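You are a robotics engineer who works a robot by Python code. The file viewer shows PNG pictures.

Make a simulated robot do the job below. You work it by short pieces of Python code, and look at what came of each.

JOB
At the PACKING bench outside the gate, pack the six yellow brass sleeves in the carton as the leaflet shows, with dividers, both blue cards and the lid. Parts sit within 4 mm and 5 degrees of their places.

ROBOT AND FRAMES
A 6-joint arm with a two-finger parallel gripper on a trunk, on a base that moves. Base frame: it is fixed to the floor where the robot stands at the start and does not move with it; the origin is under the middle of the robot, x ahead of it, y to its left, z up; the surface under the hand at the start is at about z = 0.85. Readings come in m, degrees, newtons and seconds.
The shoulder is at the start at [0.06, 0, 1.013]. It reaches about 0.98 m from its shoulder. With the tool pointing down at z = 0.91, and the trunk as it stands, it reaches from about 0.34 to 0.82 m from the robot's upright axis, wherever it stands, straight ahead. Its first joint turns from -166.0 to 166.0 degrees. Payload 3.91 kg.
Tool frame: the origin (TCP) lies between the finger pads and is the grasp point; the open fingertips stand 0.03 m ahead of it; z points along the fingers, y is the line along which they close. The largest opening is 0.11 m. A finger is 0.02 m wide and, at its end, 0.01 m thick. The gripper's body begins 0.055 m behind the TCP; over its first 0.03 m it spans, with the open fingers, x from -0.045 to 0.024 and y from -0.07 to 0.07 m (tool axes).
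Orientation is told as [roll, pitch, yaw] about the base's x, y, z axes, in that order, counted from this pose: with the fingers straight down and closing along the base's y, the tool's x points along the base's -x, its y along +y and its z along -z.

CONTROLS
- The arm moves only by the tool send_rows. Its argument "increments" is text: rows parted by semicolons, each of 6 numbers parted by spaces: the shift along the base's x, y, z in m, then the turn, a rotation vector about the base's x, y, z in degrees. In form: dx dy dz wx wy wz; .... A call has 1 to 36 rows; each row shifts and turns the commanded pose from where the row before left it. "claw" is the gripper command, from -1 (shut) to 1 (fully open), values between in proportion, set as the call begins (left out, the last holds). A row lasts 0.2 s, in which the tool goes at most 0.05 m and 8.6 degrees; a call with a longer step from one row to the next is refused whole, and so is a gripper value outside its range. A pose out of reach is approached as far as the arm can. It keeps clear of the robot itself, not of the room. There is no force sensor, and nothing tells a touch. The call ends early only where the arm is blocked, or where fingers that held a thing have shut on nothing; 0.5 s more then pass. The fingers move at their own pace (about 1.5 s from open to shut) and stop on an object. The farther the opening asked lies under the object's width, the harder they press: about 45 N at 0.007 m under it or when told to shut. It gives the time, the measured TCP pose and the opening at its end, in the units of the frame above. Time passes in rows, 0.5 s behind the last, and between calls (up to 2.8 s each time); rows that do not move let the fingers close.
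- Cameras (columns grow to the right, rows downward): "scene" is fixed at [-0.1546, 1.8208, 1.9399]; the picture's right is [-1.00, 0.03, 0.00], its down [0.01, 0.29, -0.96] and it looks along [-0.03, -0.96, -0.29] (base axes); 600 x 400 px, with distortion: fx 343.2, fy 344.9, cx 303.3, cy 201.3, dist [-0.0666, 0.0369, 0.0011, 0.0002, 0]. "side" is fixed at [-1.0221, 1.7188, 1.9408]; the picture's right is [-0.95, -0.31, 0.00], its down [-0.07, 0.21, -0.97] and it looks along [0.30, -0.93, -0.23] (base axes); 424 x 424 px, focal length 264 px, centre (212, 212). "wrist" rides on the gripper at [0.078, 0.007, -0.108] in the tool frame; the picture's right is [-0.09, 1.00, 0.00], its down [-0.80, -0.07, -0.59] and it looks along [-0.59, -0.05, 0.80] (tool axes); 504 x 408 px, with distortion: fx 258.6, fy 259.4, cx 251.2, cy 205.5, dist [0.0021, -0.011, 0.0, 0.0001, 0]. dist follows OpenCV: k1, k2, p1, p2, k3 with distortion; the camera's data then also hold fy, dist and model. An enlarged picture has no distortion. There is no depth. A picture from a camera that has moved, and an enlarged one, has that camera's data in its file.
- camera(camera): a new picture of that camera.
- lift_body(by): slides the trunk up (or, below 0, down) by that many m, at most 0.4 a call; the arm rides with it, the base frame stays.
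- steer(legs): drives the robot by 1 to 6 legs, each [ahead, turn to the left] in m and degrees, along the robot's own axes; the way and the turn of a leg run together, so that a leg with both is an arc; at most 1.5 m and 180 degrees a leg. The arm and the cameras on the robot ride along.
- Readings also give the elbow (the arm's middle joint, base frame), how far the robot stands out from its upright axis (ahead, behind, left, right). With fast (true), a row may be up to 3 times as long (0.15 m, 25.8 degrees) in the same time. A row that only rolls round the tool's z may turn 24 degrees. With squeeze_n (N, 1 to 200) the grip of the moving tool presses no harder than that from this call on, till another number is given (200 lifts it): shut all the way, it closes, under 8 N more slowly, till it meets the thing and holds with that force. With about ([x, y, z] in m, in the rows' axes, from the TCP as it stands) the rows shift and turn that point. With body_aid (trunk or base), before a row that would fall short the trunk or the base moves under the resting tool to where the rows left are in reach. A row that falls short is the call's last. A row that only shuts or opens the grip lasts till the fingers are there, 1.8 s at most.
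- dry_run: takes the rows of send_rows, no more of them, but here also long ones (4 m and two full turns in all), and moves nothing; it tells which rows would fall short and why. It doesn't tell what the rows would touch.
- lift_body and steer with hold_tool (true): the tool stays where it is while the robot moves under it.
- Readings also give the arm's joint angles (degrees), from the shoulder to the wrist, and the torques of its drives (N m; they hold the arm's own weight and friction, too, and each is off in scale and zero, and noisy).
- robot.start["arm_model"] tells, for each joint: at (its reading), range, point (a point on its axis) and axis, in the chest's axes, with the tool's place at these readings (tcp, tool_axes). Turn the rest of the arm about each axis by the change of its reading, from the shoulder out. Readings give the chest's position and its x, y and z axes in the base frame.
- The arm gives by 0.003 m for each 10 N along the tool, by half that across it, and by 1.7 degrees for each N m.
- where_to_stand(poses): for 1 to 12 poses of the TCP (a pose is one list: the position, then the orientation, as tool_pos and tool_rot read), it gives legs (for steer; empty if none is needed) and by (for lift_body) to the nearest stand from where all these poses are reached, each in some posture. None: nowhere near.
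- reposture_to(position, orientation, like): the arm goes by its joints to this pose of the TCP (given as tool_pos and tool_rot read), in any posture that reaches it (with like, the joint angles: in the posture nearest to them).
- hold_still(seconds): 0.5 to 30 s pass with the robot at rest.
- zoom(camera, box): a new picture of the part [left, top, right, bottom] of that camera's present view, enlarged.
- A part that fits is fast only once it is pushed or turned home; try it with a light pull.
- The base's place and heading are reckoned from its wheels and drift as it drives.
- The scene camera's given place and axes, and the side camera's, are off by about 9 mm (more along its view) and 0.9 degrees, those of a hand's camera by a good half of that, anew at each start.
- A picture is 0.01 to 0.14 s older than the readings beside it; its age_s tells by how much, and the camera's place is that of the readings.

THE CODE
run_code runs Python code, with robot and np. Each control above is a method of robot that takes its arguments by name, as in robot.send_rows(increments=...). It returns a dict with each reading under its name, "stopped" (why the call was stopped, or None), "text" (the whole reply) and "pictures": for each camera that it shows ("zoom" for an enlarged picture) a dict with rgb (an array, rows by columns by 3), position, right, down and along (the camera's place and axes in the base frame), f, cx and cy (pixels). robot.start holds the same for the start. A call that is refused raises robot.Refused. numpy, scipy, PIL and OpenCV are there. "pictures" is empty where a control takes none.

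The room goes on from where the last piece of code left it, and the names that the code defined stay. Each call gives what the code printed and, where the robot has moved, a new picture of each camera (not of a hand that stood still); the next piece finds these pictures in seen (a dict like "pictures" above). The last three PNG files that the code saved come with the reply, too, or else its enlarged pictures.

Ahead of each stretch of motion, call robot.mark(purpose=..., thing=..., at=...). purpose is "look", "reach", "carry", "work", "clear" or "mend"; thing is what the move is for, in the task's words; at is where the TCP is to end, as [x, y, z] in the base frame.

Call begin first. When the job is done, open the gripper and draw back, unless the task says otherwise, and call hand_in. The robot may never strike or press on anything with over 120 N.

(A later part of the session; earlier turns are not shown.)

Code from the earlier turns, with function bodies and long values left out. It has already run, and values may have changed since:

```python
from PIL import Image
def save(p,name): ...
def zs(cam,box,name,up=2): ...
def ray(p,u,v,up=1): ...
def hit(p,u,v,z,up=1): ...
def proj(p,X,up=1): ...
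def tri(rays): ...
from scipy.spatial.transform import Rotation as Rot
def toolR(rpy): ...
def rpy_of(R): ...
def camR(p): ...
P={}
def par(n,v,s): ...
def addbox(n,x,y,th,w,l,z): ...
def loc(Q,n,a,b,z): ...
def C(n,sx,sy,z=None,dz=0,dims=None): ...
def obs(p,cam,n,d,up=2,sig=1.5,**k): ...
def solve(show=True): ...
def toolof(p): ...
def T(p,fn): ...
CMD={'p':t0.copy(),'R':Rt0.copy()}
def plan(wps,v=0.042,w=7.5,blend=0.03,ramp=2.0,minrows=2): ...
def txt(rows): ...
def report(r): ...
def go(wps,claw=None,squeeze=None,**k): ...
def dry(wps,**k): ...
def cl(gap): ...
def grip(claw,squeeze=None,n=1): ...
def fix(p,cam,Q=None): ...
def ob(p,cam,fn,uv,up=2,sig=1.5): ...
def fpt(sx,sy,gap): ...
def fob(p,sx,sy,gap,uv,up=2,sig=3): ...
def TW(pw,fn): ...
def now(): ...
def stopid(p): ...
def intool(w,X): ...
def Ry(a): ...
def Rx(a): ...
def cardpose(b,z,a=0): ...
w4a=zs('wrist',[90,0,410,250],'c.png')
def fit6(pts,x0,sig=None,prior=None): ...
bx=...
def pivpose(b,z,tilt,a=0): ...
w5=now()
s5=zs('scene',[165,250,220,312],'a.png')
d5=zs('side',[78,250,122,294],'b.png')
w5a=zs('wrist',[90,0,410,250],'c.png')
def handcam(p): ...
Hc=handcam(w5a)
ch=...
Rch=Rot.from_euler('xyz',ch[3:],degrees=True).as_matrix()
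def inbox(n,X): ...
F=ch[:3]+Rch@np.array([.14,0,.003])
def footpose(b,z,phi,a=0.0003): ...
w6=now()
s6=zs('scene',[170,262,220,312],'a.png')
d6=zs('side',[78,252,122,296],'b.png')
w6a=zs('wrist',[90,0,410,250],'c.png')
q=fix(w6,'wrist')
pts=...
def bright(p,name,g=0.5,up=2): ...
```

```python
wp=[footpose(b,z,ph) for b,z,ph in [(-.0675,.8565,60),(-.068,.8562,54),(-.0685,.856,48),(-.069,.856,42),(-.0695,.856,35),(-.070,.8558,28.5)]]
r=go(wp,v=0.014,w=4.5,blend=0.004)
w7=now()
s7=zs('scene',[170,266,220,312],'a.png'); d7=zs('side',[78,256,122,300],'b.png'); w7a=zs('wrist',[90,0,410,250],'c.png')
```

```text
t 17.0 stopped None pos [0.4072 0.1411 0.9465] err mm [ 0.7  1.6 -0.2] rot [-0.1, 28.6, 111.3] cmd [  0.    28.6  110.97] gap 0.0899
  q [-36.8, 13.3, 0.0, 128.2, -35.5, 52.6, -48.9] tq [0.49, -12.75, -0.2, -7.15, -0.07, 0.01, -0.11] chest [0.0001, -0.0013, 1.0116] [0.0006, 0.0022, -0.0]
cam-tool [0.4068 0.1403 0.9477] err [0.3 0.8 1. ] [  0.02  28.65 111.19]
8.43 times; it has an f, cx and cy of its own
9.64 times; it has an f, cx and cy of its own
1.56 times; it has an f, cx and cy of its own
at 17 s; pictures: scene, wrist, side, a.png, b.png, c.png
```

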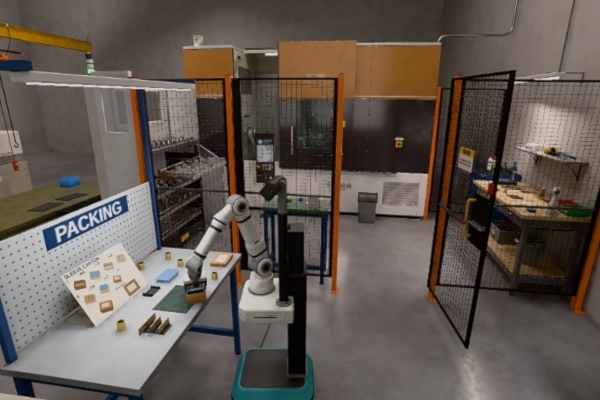

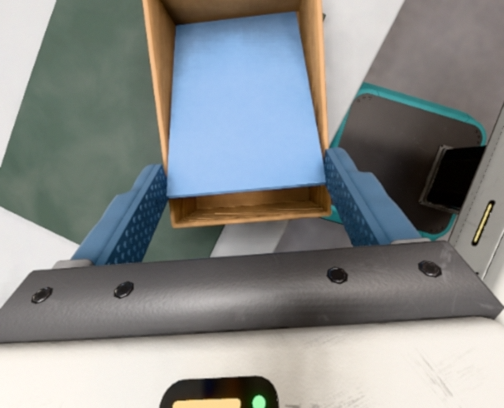

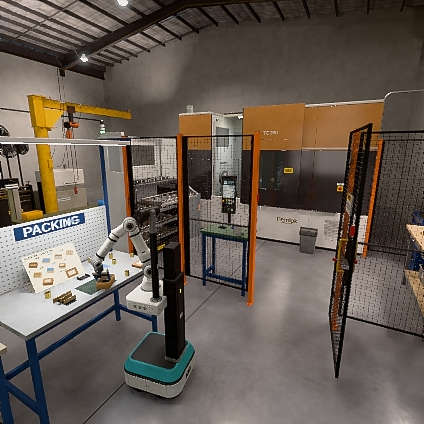

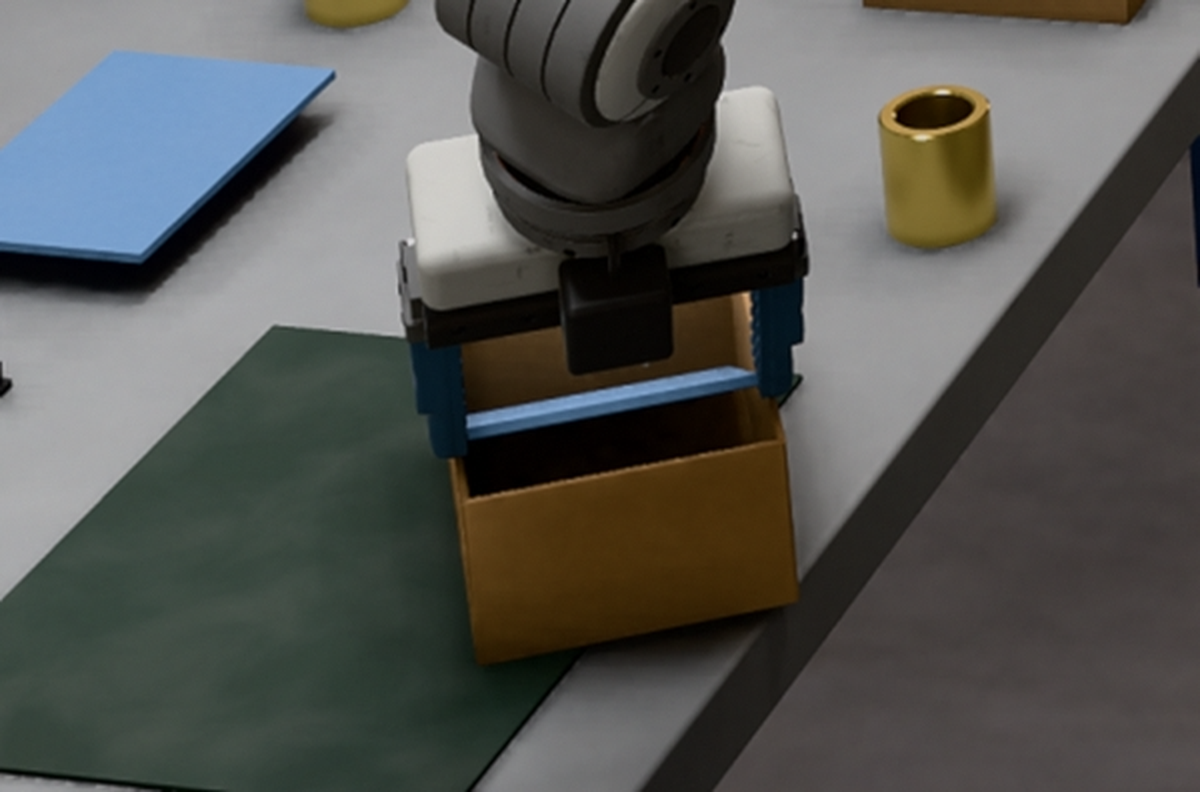

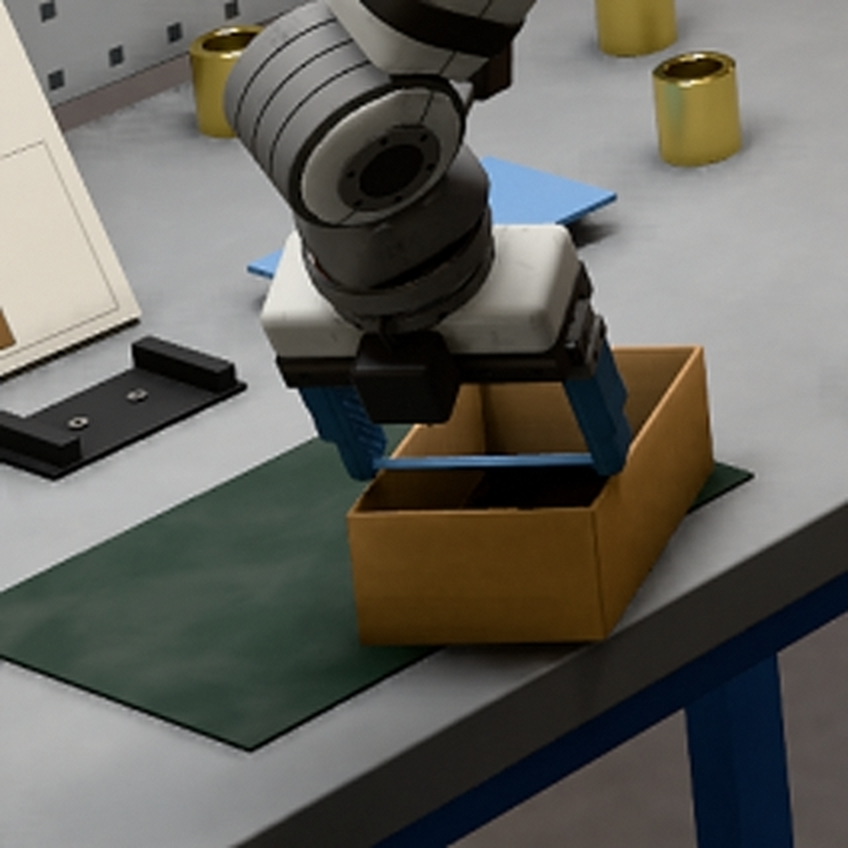

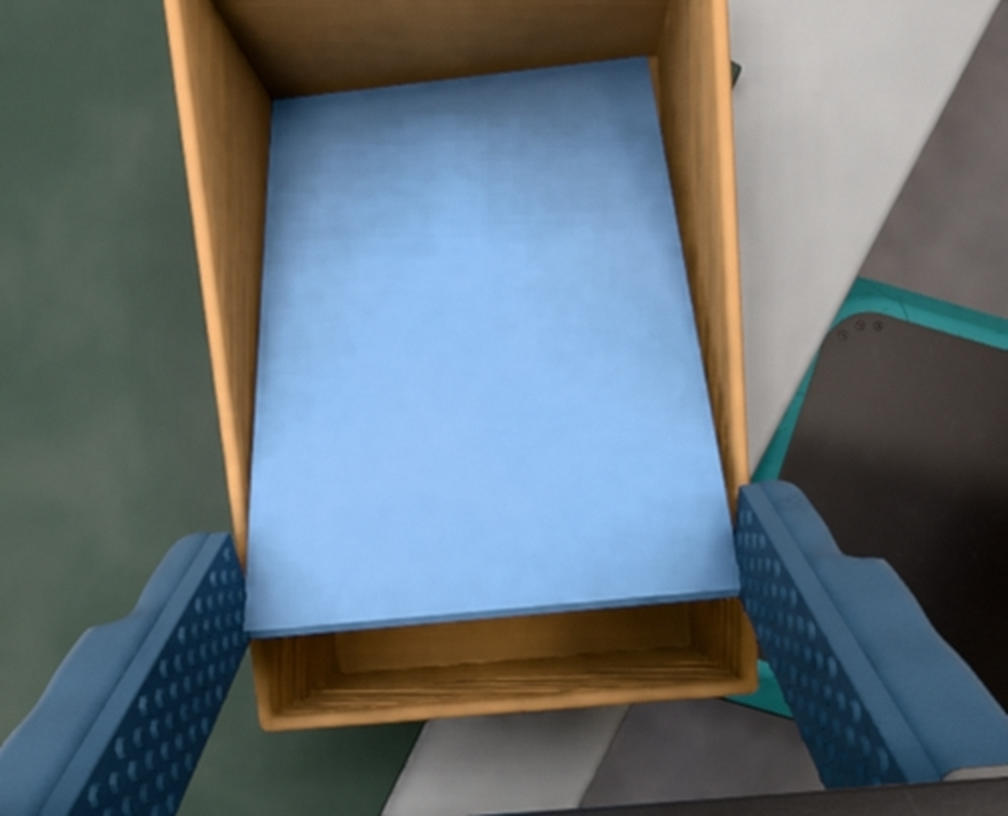

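```python
obs(w7a,'wrist','k',{'++':(262,732),'-+':(758,691)},dims='box');obs(w7a,'wrist','mat',{'--':(742,67)},sig=2)
solve(False)
q=fix(w7,'wrist'); print(q['tp']-CMD['p'],rpy_of(q['tR']))
pts=np.array([q['tp']+q['tR']@(ch[:3]+Rch@np.array(L_)) for L_ in [(.14,-.0455,.003),(.14,.0455,.003),(0,-.0455,.003),(0,.0455,.003)]])
print(inbox('k',pts))
print(inbox('k',[hit(fix(w7a,'wrist'),u,v,.858,2) for u,v in [(273,100),(647,56)]]))
```

```text
rms 0.6459937844790663 []
[0.0004 0.0011 0.0004] [  0.0263  28.6474 111.1693]
[[ 0.0469 -0.0689  0.8563]
 [-0.0441 -0.0692  0.8564]
 [ 0.0465  0.0542  0.923 ]
 [-0.0445  0.0539  0.9231]]
[[ 0.0471 -0.0721  0.858 ]
 [-0.0446 -0.0721  0.858 ]]
at 17 s; pictures: none, as the robot has not moved
```

```python
r=grip(1)
yk=np.degrees(P['k_th'])+90
robot.mark(purpose='mend',thing='carton',at=loc(P,'k',0,0,0.915).tolist())
r=go([(CMD['p']+[0,0,0.008],toolR([0,22,yk])),(loc(P,'k',0,0,0.957),[0,0,yk])],v=0.02,w=6,blend=0.006)
w8=now()
w8a=zs('wrist',[70,0,430,280],'a.png');s8=zs('scene',[170,266,220,312],'b.png')
```

```text
t 17.5 stopped None pos [0.4073 0.1411 0.9463] err mm [ 0.8  1.6 -0.4] rot [-0.1, 28.6, 111.3] cmd [  0.    28.6  110.97] gap 0.1098
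  q [-36.8, 13.4, 0.0, 128.2, -35.5, 52.6, -48.9] tq [0.28, -11.96, -0.4, -7.26, -0.27, 0.25, -0.14] chest [-0.0, -0.0015, 1.0116] [0.0006, 0.0022, -0.0]
t 19.4 stopped None pos [0.4268 0.0886 0.9585] err mm [-0.   1.7  1.5] rot [0.0, 0.0, 111.3] cmd [  0.     0.   111.04] gap 0.1098
  q [-13.5, 8.1, 0.0, 128.1, 0.0, 43.9, -97.7] tq [-0.26, -10.83, -0.35, -7.75, -0.08, -0.1, -0.07] chest [-0.0, -0.0014, 1.0116] [0.0006, 0.0022, -0.0]
cam-tool [0.4271 0.087  0.9566] err [ 0.3  0.1 -0.4] [  0.17   0.1  111.28]
1.38 times; it has an f, cx and cy of its own
8.43 times; it has an f, cx and cy of its own
at 19 s; pictures: scene, wrist, side, a.png, b.png
```

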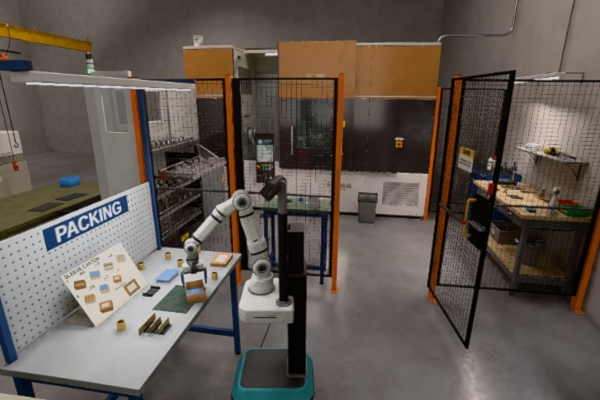

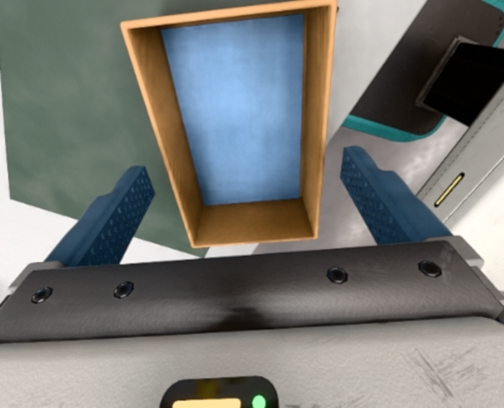

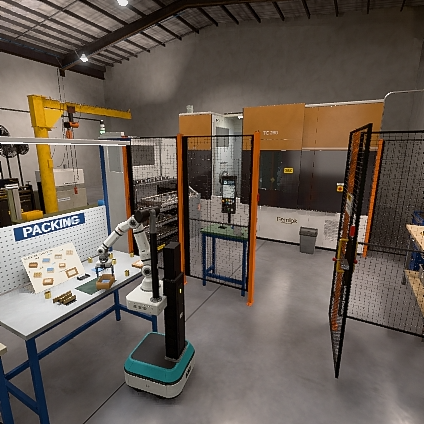

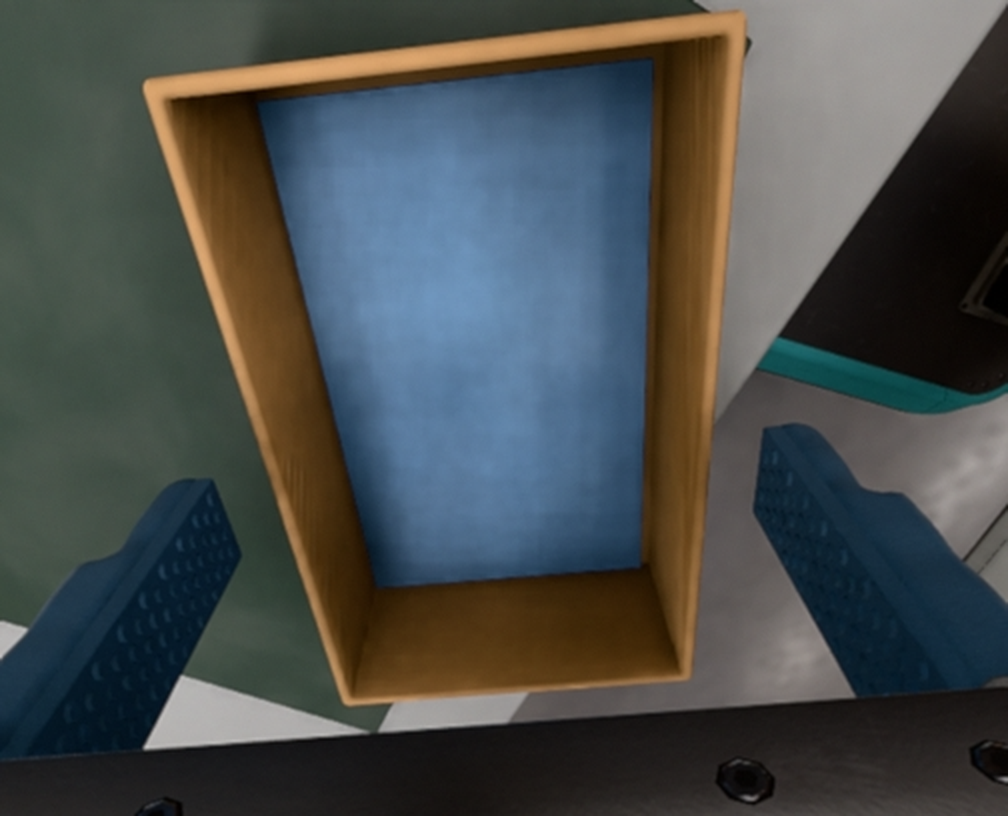

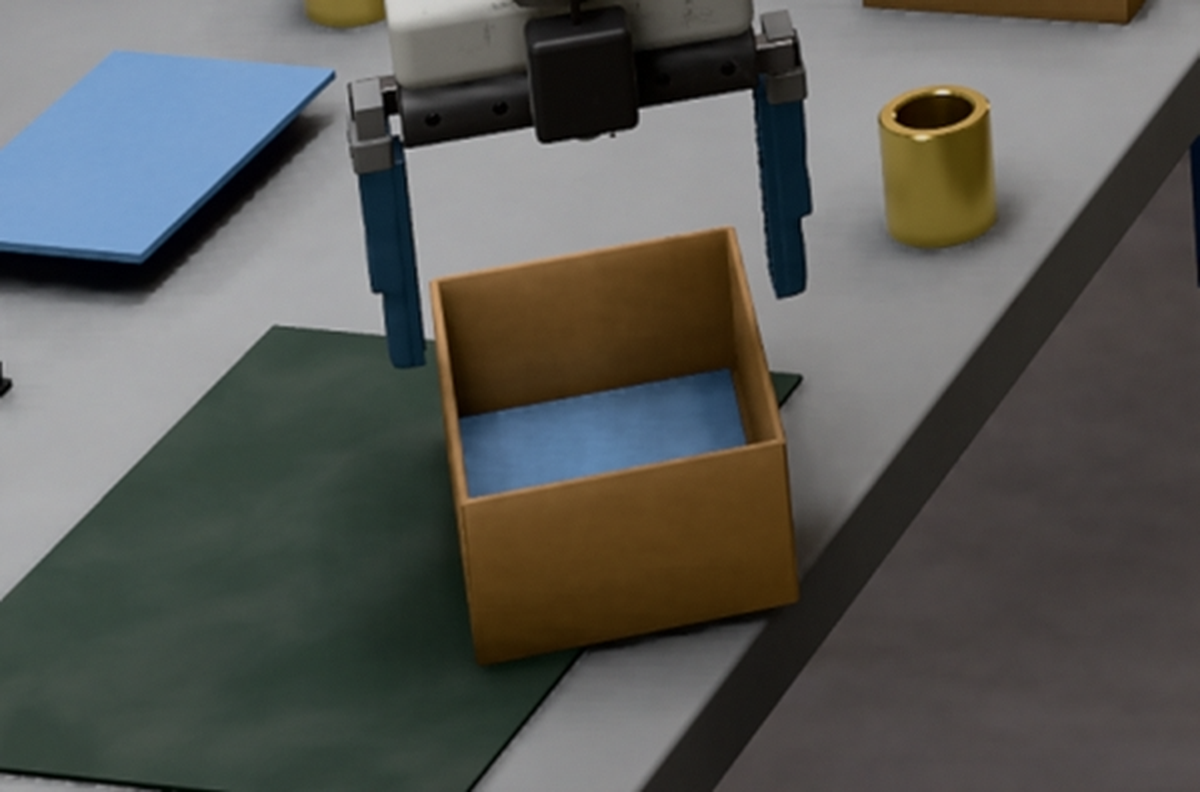

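```python
obs(w8a,'wrist','k',{'+-':(140,81),'--':(747,10),'++':(343,706),'-+':(691,679)},dims='box',sig=2)
solve(False)
print(inbox('k',[hit(fix(w8a,'wrist'),u,v,.858,2) for u,v in [(258,102),(653,58),(641,568),(375,588)]]))
r=go([(loc(P,'k',0,0,0.910),None)],v=0.02)
r=grip(-1,squeeze=20)
if abs(r['finger_gap']-0.099)<0.004:
    yB=np.degrees(P['box_th'])+90
    robot.mark(purpose='mend',thing='carton',at=loc(P,'box',0,0,0.910).tolist())
    r=go([(loc(P,'k',0,0,0.919),None),(loc(P,'box',0,0,0.919),[0,0,yB]),(loc(P,'box',0,0,0.9097),None)],v=0.014,w=5,blend=0.005)
w9=now()
w9a=zs('wrist',[40,0,460,300],'a.png');s9=zs('scene',[160,266,210,312],'b.png')
```

```text
rms 0.6367342722380798 []
[[ 0.0466 -0.0687  0.858 ]
 [-0.0447 -0.0685  0.858 ]
 [-0.0447  0.0732  0.858 ]
 [ 0.048   0.0725  0.858 ]]
t 20.9 stopped None pos [0.4278 0.0864 0.9103] err mm [ 0.8 -0.4  0.3] rot [0.0, 0.1, 111.2] cmd [  0.     0.   111.04] gap 0.1098
  q [-13.4, 13.4, 0.0, 130.5, -0.1, 36.2, -97.7] tq [-0.09, -11.91, -0.39, -6.88, -0.03, -0.15, -0.09] chest [-0.0, -0.0015, 1.0116] [0.0006, 0.0022, -0.0]
t 22.0 stopped None pos [0.4281 0.0865 0.9098] err mm [ 1.1 -0.3 -0.2] rot [0.0, 0.1, 111.2] cmd [  0.     0.   111.04] gap 0.0985
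  q [-13.4, 13.4, 0.0, 130.6, -0.1, 36.0, -97.7] tq [0.05, -12.61, -0.3, -6.77, 0.06, -0.07, -0.21] chest [0.0001, -0.0015, 1.0116] [0.0006, 0.0022, -0.0]
t 24.3 stopped None pos [0.5037 0.0736 0.9113] err mm [0.8 1.8 1.6] rot [0.1, -0.1, 81.8] cmd [ 0.    0.   81.64] gap 0.0981
  q [-9.4, 21.3, 0.0, 118.1, 0.0, 40.7, -72.4] tq [0.01, -14.3, -0.22, -7.29, -0.21, -0.11, 0.0] chest [-0.0001, -0.0015, 1.0117] [0.0006, 0.0022, -0.0]
cam-tool [0.504  0.0725 0.9119] err [1.1 0.6 2.2] [ 0.05  0.15 81.75]
1.18 times; it has an f, cx and cy of its own
8.41 times; it has an f, cx and cy of its own
at 24 s; pictures: scene, wrist, side, a.png, b.png
```

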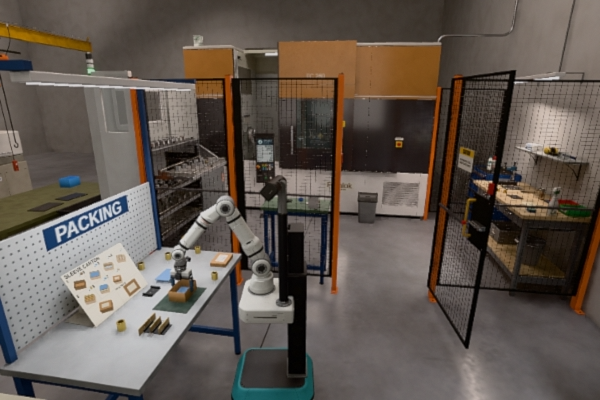

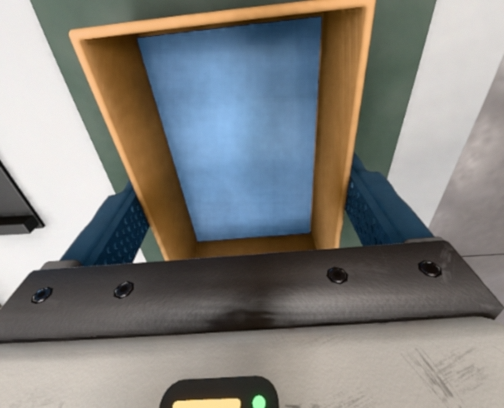

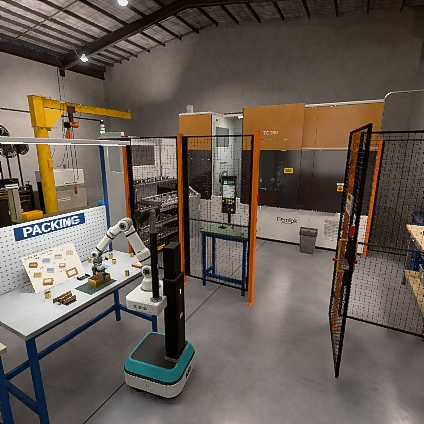

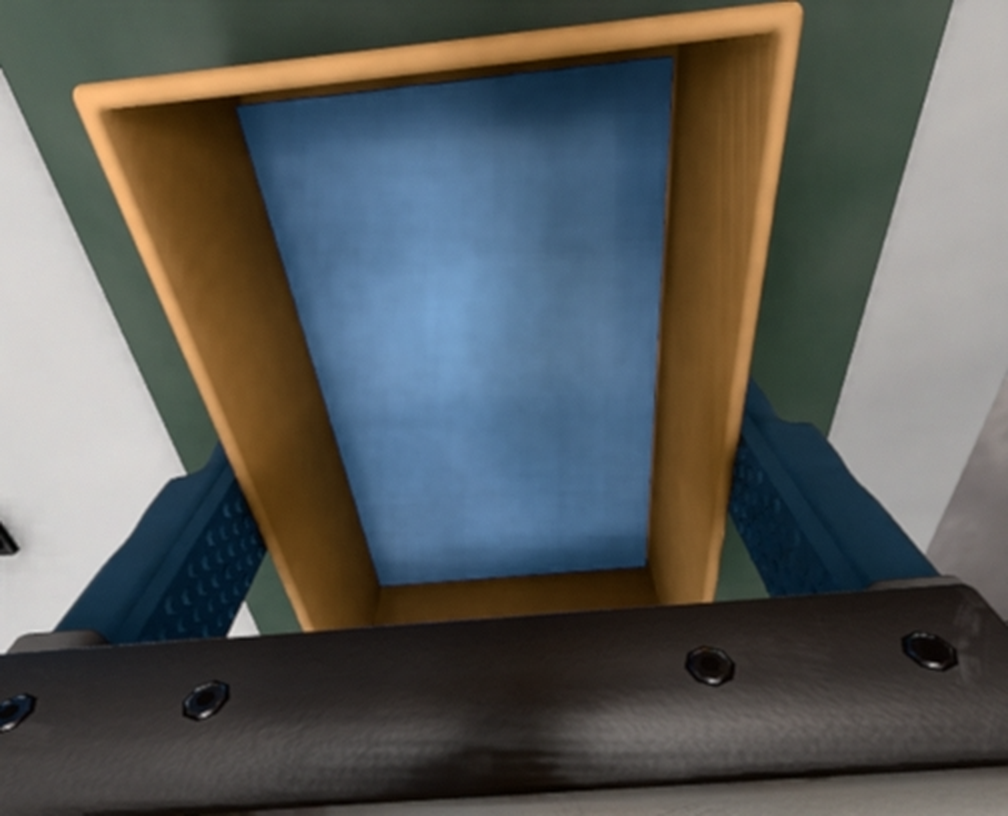

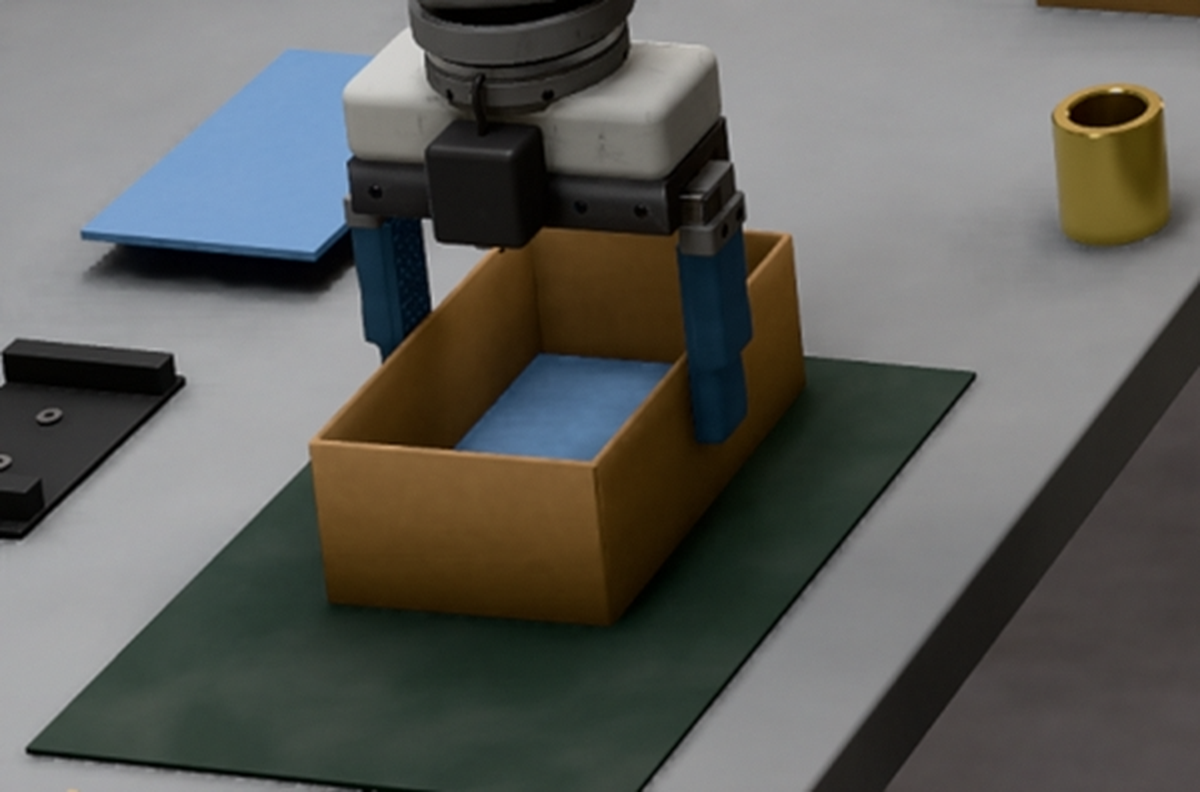

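```python
robot.mark(purpose='clear',thing='carton',at=loc(P,'box',0,0,0.965).tolist())
r=grip(1)
r=go([(loc(P,'box',0,0,0.965),None)],v=0.03)
w10=now()
w10a=zs('wrist',[70,0,430,280],'a.png');s10=zs('scene',[160,270,210,310],'b.png'); d10=zs('side',[70,255,120,305],'d.png')
robot.mark(purpose='reach',thing='long divider',at=loc(P,'DL',0,0,0.905).tolist())
r=go([(loc(P,'DL',0,0,0.965)*.7+CMD['p']*.3,None),(loc(P,'DL',0,0,0.945),[0,0,79.9])],claw=cl(0.028))
w11=now()
w11a=zs('wrist',[150,0,450,250],'c.png')
import os; os.remove('d.png')
```

```text
t 24.9 stopped None pos [0.5029 0.0737 0.9094] err mm [-0.   1.9 -0.3] rot [0.1, 0.0, 81.8] cmd [ 0.    0.   81.64] gap 0.1101
  q [-9.4, 21.4, 0.0, 118.1, -0.1, 40.6, -72.4] tq [0.1, -16.07, -0.31, -7.42, 0.07, -0.06, -0.16] chest [0.0001, -0.0015, 1.0116] [0.0006, 0.0022, -0.0]
t 26.1 stopped None pos [0.5043 0.0726 0.9656] err mm [1.4 0.8 0.6] rot [0.1, 0.0, 81.8] cmd [ 0.    0.   81.64] gap 0.1101
  q [-9.4, 16.1, 0.0, 115.2, 0.0, 48.7, -72.4] tq [0.19, -14.64, -0.35, -8.28, 0.01, -0.02, -0.14] chest [0.0002, -0.0015, 1.0116] [0.0006, 0.0022, -0.0]
cam-tool [0.5054 0.0718 0.9651] err [2.5 0.  0.1] [-0.01  0.27 81.84]
1.38 times; it has an f, cx and cy of its own
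9.66 times; it has an f, cx and cy of its own
8.48 times; it has an f, cx and cy of its own
t 29.0 stopped None pos [0.5899 0.3692 0.945 ] err mm [-0.6  2.1  0. ] rot [0.1, 0.0, 79.8] cmd [ 0.   0.  79.9] gap 0.0582
  q [-34.9, 42.5, 0.0, 74.2, 0.1, 63.3, -45.1] tq [-0.33, -23.44, -0.23, -9.2, -0.08, 0.03, -0.07] chest [0.0002, -0.0015, 1.0116] [0.0006, 0.0022, -0.0]
cam-tool [0.5894 0.3688 0.9457] err [-1.1  1.7  0.7] [ 0.1   0.14 79.95]
1.62 times; it has an f, cx and cy of its own
at 29 s; pictures: scene, wrist, side, a.png, b.png, c.png
```

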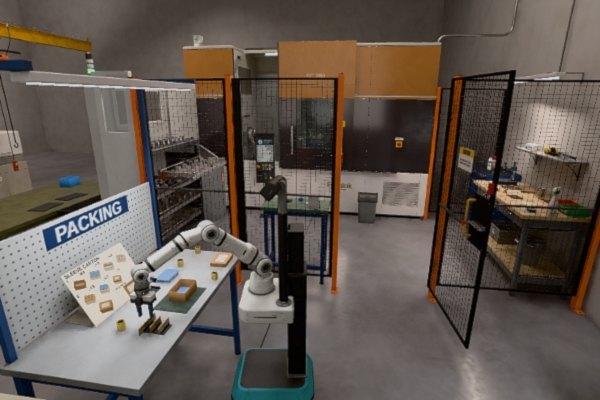

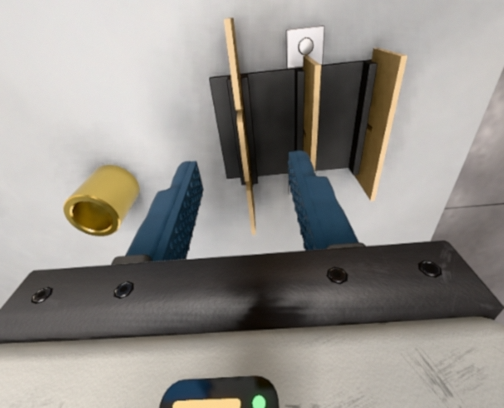

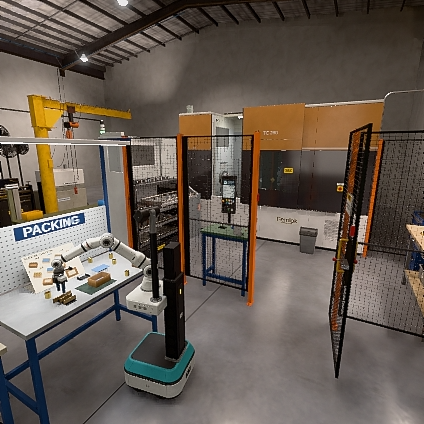

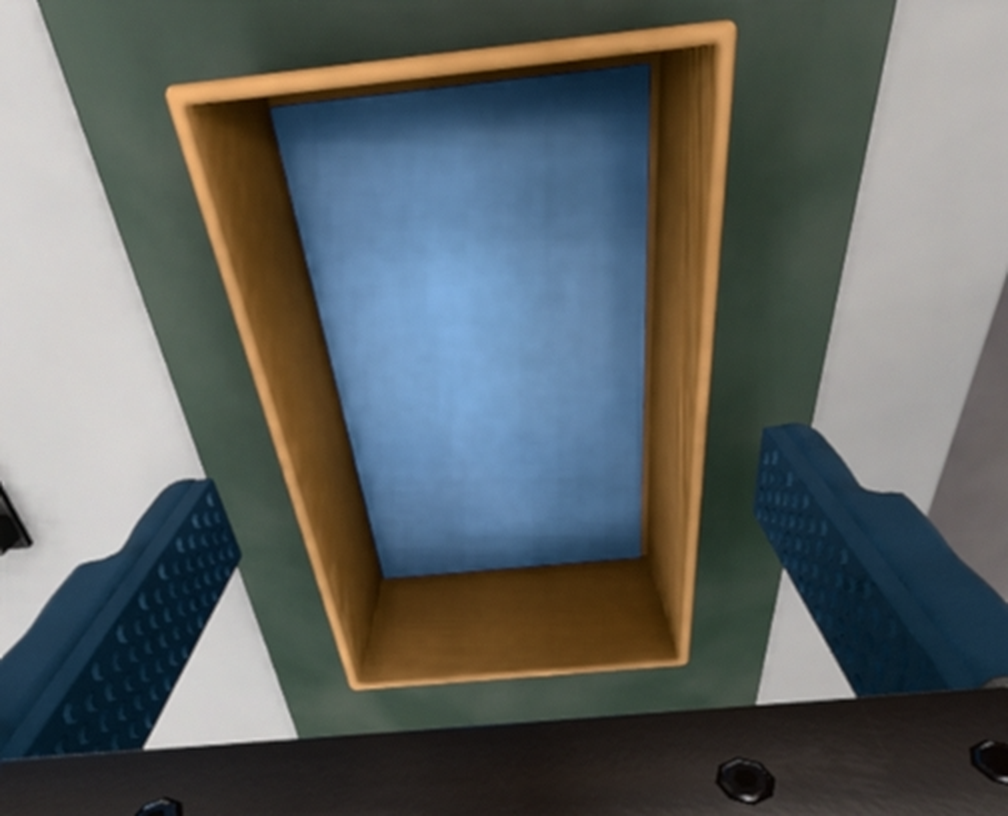

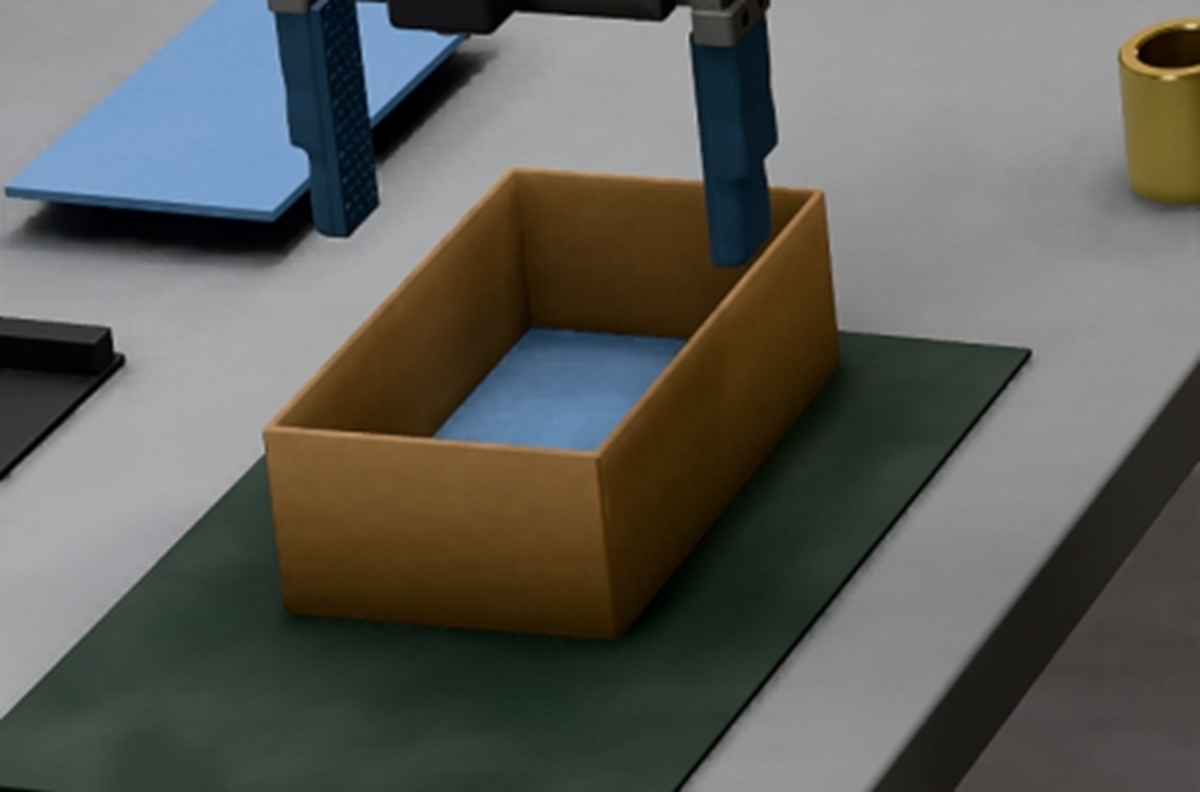

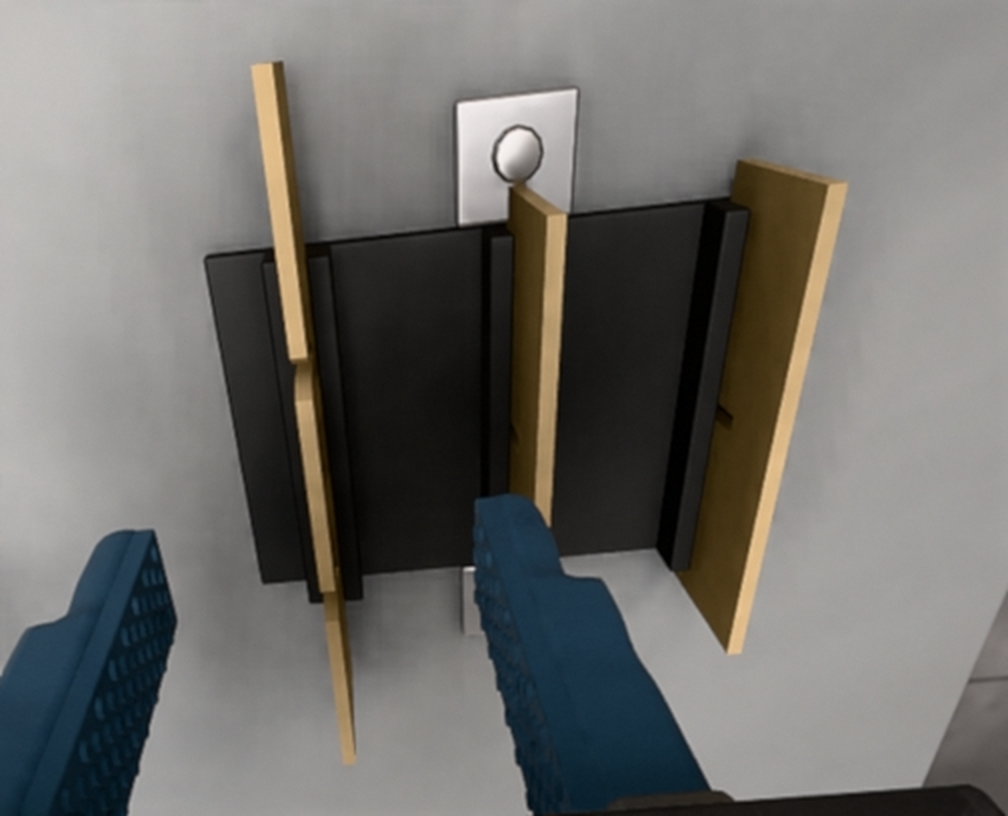

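```python
print(r['text'])
addbox('c',.504,.072,-8.3,.1,.149,.912)
obs(w10a,'wrist','c',{'+-':(164,87),'--':(737,19),'++':(350,691),'-+':(688,665)},dims='box',sig=2)
obs(s10,'scene','c',{'++':(264,429),'-+':(599,459),'--':(823,190),'+-':(511,168)},dims='box');obs(s10,'scene','c',{'++':(285,612),'-+':(617,639),'--':(840,362)},dims='box',z='mat_z')
ob(s10,'scene',TW(w10,fpt(-1,-1,.11)),(347,238),sig=2);ob(s10,'scene',TW(w10,fpt(1,-1,.11)),(379,204),sig=2);ob(s10,'scene',TW(w10,fpt(-1,1,.11)),(713,266),sig=2)
ob(w11a,'wrist',C('DL',0,-1),(263,65));ob(w11a,'wrist',C('DL',0,1),(349,764))
ob(w11a,'wrist',C('D1',0,-1),(558,214));ob(w11a,'wrist',C('D1',0,-1,z='Dbot'),(518,184))
ob(w11a,'wrist',C('D2',0,-1,dims='D1'),(838,183));ob(w11a,'wrist',C('D2',0,1,dims='D1'),(734,653));ob(w11a,'wrist',C('D2',0,-1,dims='D1',z='Dbot'),(747,160))
solve()
print(); print(fix(w11,'wrist')['tp']-CMD['p'],intool(w11,[C('DL',0,1)(P),C('DL',0,-1)(P)]))
w11b=zs('wrist',[150,0,450,250],'a.png'); w11c=zs('wrist',[190,10,290,130],'b.png'); d11=zs('side',[45,275,89,319],'c.png')
Hc=handcam(w11a); print([hit(Hc,u,v,.0297,2) for u,v in [(154,530),(177,621),(476,499),(474,597)]])
```

```text
time_s: 29.0
tool_pos: [0.5899, 0.3692, 0.945]
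tool_rot: [0.1, 0.0, 79.8]
finger_gap: 0.0582
joint angles: [-34.9, 42.5, 0.0, 74.2, 0.1, 63.3, -45.1]
joint torques: [-0.33, -23.44, -0.23, -9.2, -0.08, 0.03, -0.07]
elbow: [0.3053, 0.1705, 1.2828]
joints allow a turn about the tool's z of: [210.0, -120.0]
trunk travel left (down, up): [-0.438, 0.172]
robot x, y, heading: [0.0006, 0.0022, -0.0]
stands out: [0.649, 0.26, 0.425, 0.263]
chest position: [0.0002, -0.0015, 1.0116]
chest axes: [[1.0, 0.0, -0.0002], [0.0, 1.0, 0.0], [0.0002, 0.0, 1.0]]
rms 0.6490254793622173 [(66, array([-2.5938, -0.6504]))]
scene_t0=-6.30±3.20; scene_r0=0.03±0.07; scene_t1=-0.46±2.75; scene_r1=-0.47±0.09; scene_t2=18.80±3.71; scene_r2=-0.47±0.06; side_t0=4.43±4.42; side_r0=-0.23±0.09; side_t1=-5.09±4.10; side_r1=0.12±0.10; side_t2=6.05±5.20; side_r2=-0.05±0.10; wrist_t0=3.73±0.51; wrist_r0=-0.17±0.09; wrist_t1=-0.34±0.58; wrist_r1=0.16±0.10; wrist_t2=8.08±0.67; wrist_r2=0.65±0.07; zt=849.84±1.05; box_x=502.98±0.53; box_y=71.80±0.51; box_th=-8.33±0.12; box_w=100.04±0.23; box_l=148.50±0.33; box_z=912.74±0.75; A_x=700.60±0.64; A_y=43.25±0.58; A_th=-9.85±0.13; A_w=90.72±0.27; A_l=139.60±0.40; A_z=869.82±0.79; B_x=669.52±0.73; B_y=-133.87±0.78; B_th=-9.96±0.19; B_w=93.00±100.00; B_l=142.00±100.00; B_z=865.00±100.00; mat_x=508.82±0.54; mat_y=107.25±0.54; mat_th=-9.99±0.10; mat_w=199.01±0.50; mat_l=258.49±0.61; mat_z=853.29±0.77; lid_x=369.52±0.91; lid_y=-352.95±1.31; lid_th=-8.26±0.17; lid_w=109.01±0.37; lid_l=158.21±0.96; lid_z=875.59±1.03; DL_x=590.42±0.68; DL_y=366.98±0.74; DL_th=-10.09±0.17; DL_w=3.00±100.00; DL_l=142.00±0.51; DL_z=892.42±0.84; D1_x=546.15±0.68; D1_y=374.72±0.76; D1_th=-10.12±0.30; D1_w=3.00±100.00; D1_l=93.04±0.43; D1_z=892.36±0.82; D2_x=501.94±0.68; D2_y=382.49±0.77; D2_th=-10.04±0.22; D2_w=3.00±100.00; D2_l=93.00±100.00; D2_z=890.00±100.00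; Dbot=855.03±0.86; f_x=0.02±0.41; f_y=0.05±0.42; f_z=29.45±0.67; f_w=19.37±0.19; st0_t0=-0.10±0.70; st0_r0=0.01±0.08; st0_t1=0.17±0.72; st0_r1=0.02±0.08; st0_t2=0.65±0.60; st0_r2=-0.06±0.07; f_g=1.20±0.32; st1_t0=-0.66±0.57; st1_r0=0.03±0.09; st1_t1=-0.09±0.52; st1_r1=0.03±0.09; st1_t2=-0.31±0.48; st1_r2=0.08±0.09; st2_t0=0.62±0.50; st2_r0=0.04±0.10; st2_t1=0.33±0.45; st2_r1=-0.04±0.09; st2_t2=0.54±0.47; st2_r2=-0.03±0.09; st3_t0=-0.81±0.59; st3_r0=-0.01±0.08; st3_t1=-0.54±0.76; st3_r1=-0.00±0.07; st3_t2=-0.12±0.69; st3_r2=0.02±0.08; k_x=427.01±0.53; k_y=86.79±0.54; k_th=21.06±0.11; k_w=100.00±100.00; k_l=149.00±100.00; k_z=912.00±100.00; st4_t0=-0.17±0.63; st4_r0=-0.02±0.08; st4_t1=-0.72±0.67; st4_r1=0.01±0.07; st4_t2=-0.05±0.82; st4_r2=0.00±0.07; st5_t0=0.51±0.51; st5_r0=0.01±0.07; st5_t1=-0.60±0.51; st5_r1=-0.03±0.07; st5_t2=-1.57±0.56; st5_r2=0.03±0.07; st6_t0=0.26±0.51; st6_r0=-0.01±0.08; st6_t1=0.13±0.58; st6_r1=-0.00±0.08; st6_t2=-0.49±0.59; st6_r2=-0.02±0.07; st7_t0=-0.61±0.50; st7_r0=0.02±0.08; st7_t1=0.73±0.50; st7_r1=0.02±0.08; st7_t2=0.83±0.54; st7_r2=0.00±0.07; c_x=504.32±0.55; c_y=71.81±0.60; c_th=-8.37±0.13; c_w=100.00±100.00; c_l=149.00±100.00; c_z=912.00±100.00; st8_t0=-0.84±0.48; st8_r0=-0.00±0.08; st8_t1=0.18±0.53; st8_r1=0.00±0.08; st8_t2=0.14±0.47; st8_r2=-0.00±0.07; st9_t0=0.72±0.58; st9_r0=-0.01±0.08; st9_t1=0.08±0.62; st9_r1=-0.02±0.08; st9_t2=-0.76±0.61; st9_r2=-0.02±0.07; 
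[-0.0011  0.0017  0.0007] [[-0.0695 -0.0015  0.0531]
 [ 0.0725 -0.0014  0.0535]]
1.62 times; it has an f, cx and cy of its own
3.39 times; it has an f, cx and cy of its own
9.64 times; it has an f, cx and cy of its own
[array([ 0.0095, -0.0278,  0.0297]), array([-0.0094, -0.0279,  0.0297]), array([0.0097, 0.0279, 0.0297]), array([-0.0098,  0.0275,  0.0297])]
at 30 s; pictures: a.png, b.png, c.png
```

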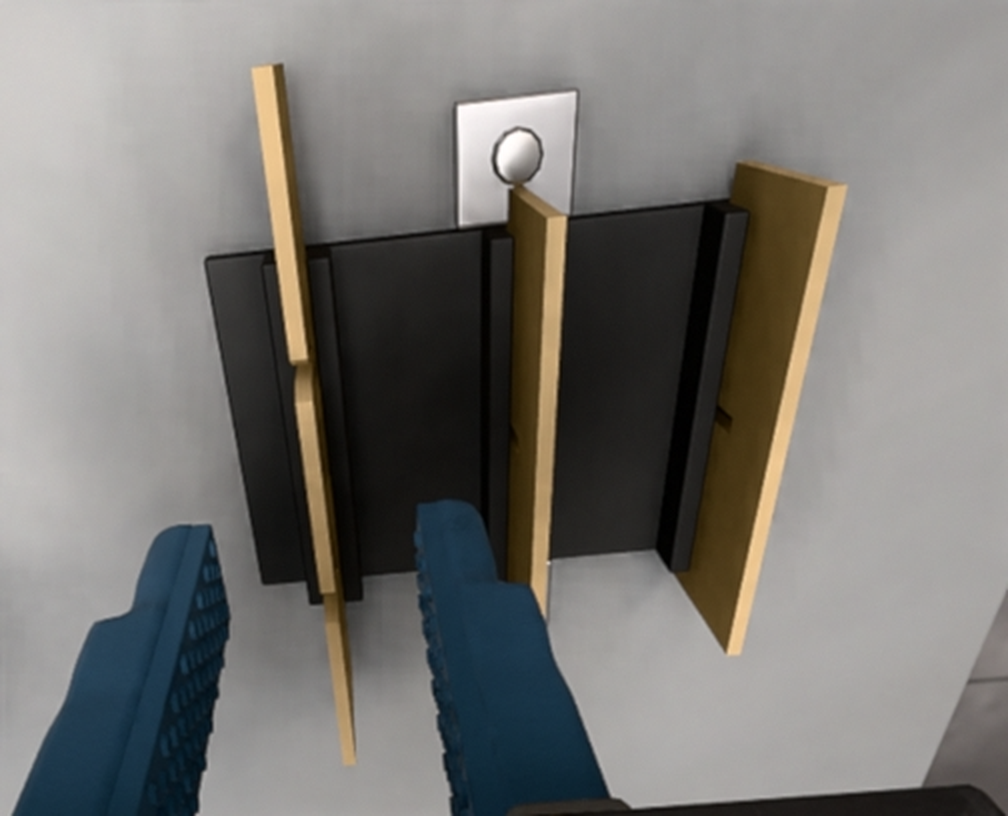

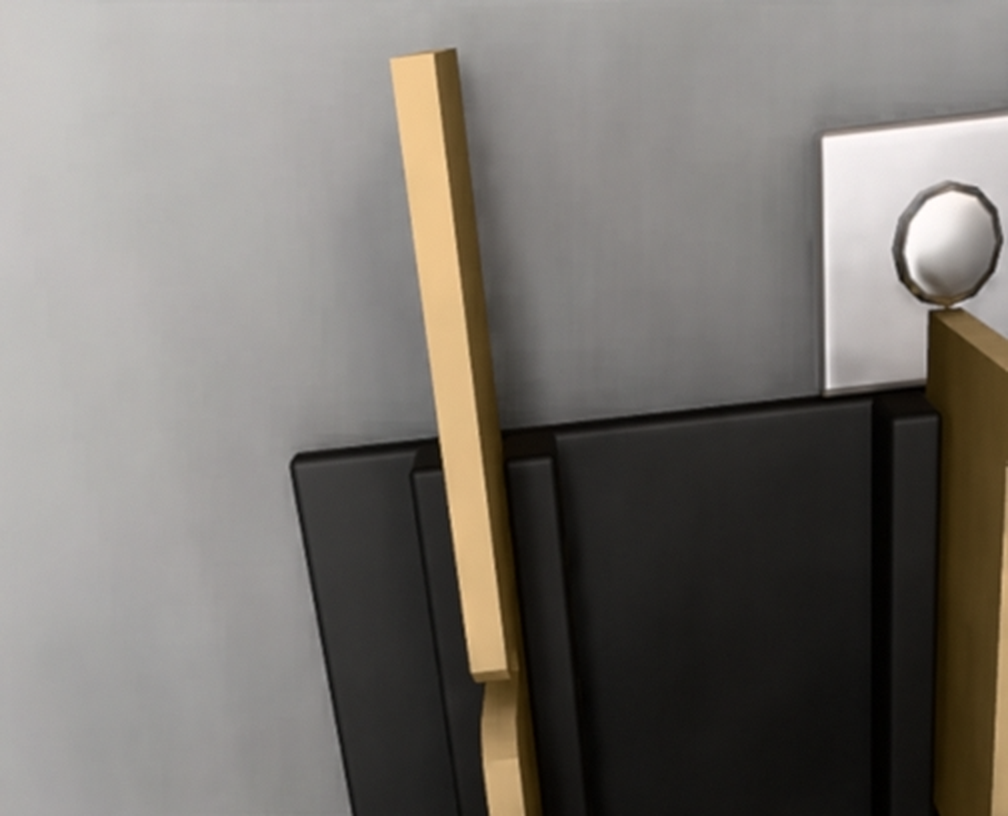

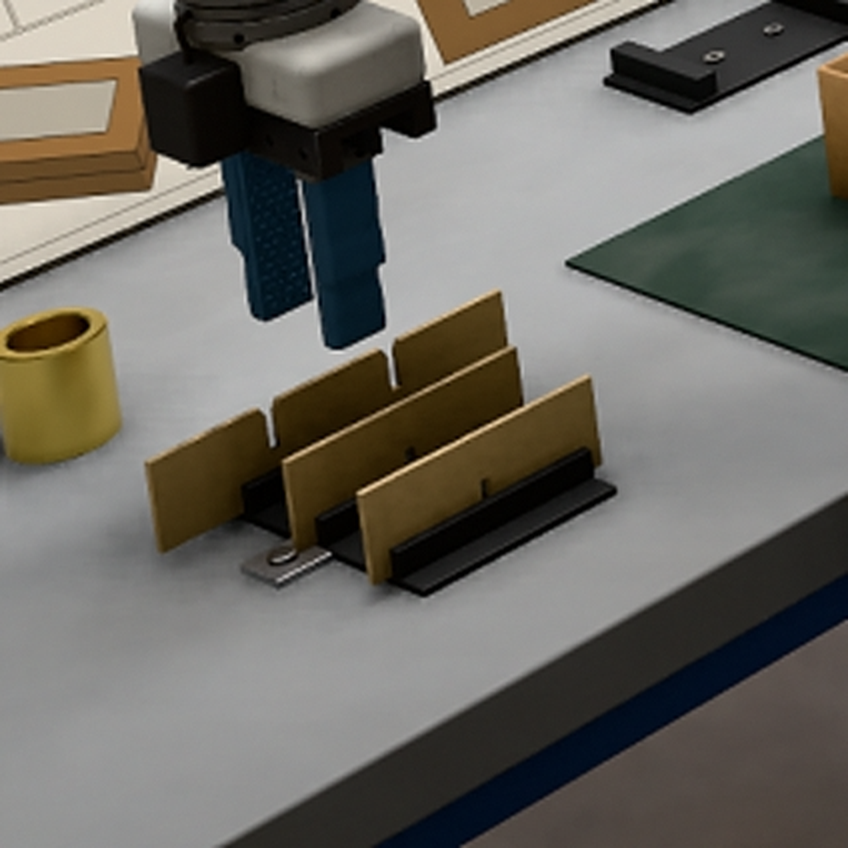

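```python
r=go([(loc(P,'DL',0,0,0.9045)+[.0008,-.0012,0],[0,0,79.9])],claw=cl(0.022),squeeze=200,v=0.02)
w12=now()
w12a=zs('wrist',[140,0,440,260],'a.png')
```

```text
t 31.5 stopped None pos [0.5934 0.3678 0.905 ] err mm [2.2 2.  0.5] rot [0.1, 0.0, 79.8] cmd [ 0.   0.  79.9] gap 0.022
  q [-34.6, 45.2, 0.0, 75.8, 0.1, 59.0, -45.5] tq [0.18, -24.67, -0.32, -8.68, -0.01, -0.11, -0.14] chest [0.0002, -0.0014, 1.0116] [0.0006, 0.0022, -0.0]
cam-tool [0.5933 0.3657 0.9054] err [ 2.  -0.1  0.9] [ 0.2   0.04 79.91]
1.56 times; it has an f, cx and cy of its own
at 32 s; pictures: scene, wrist, side, a.png
```

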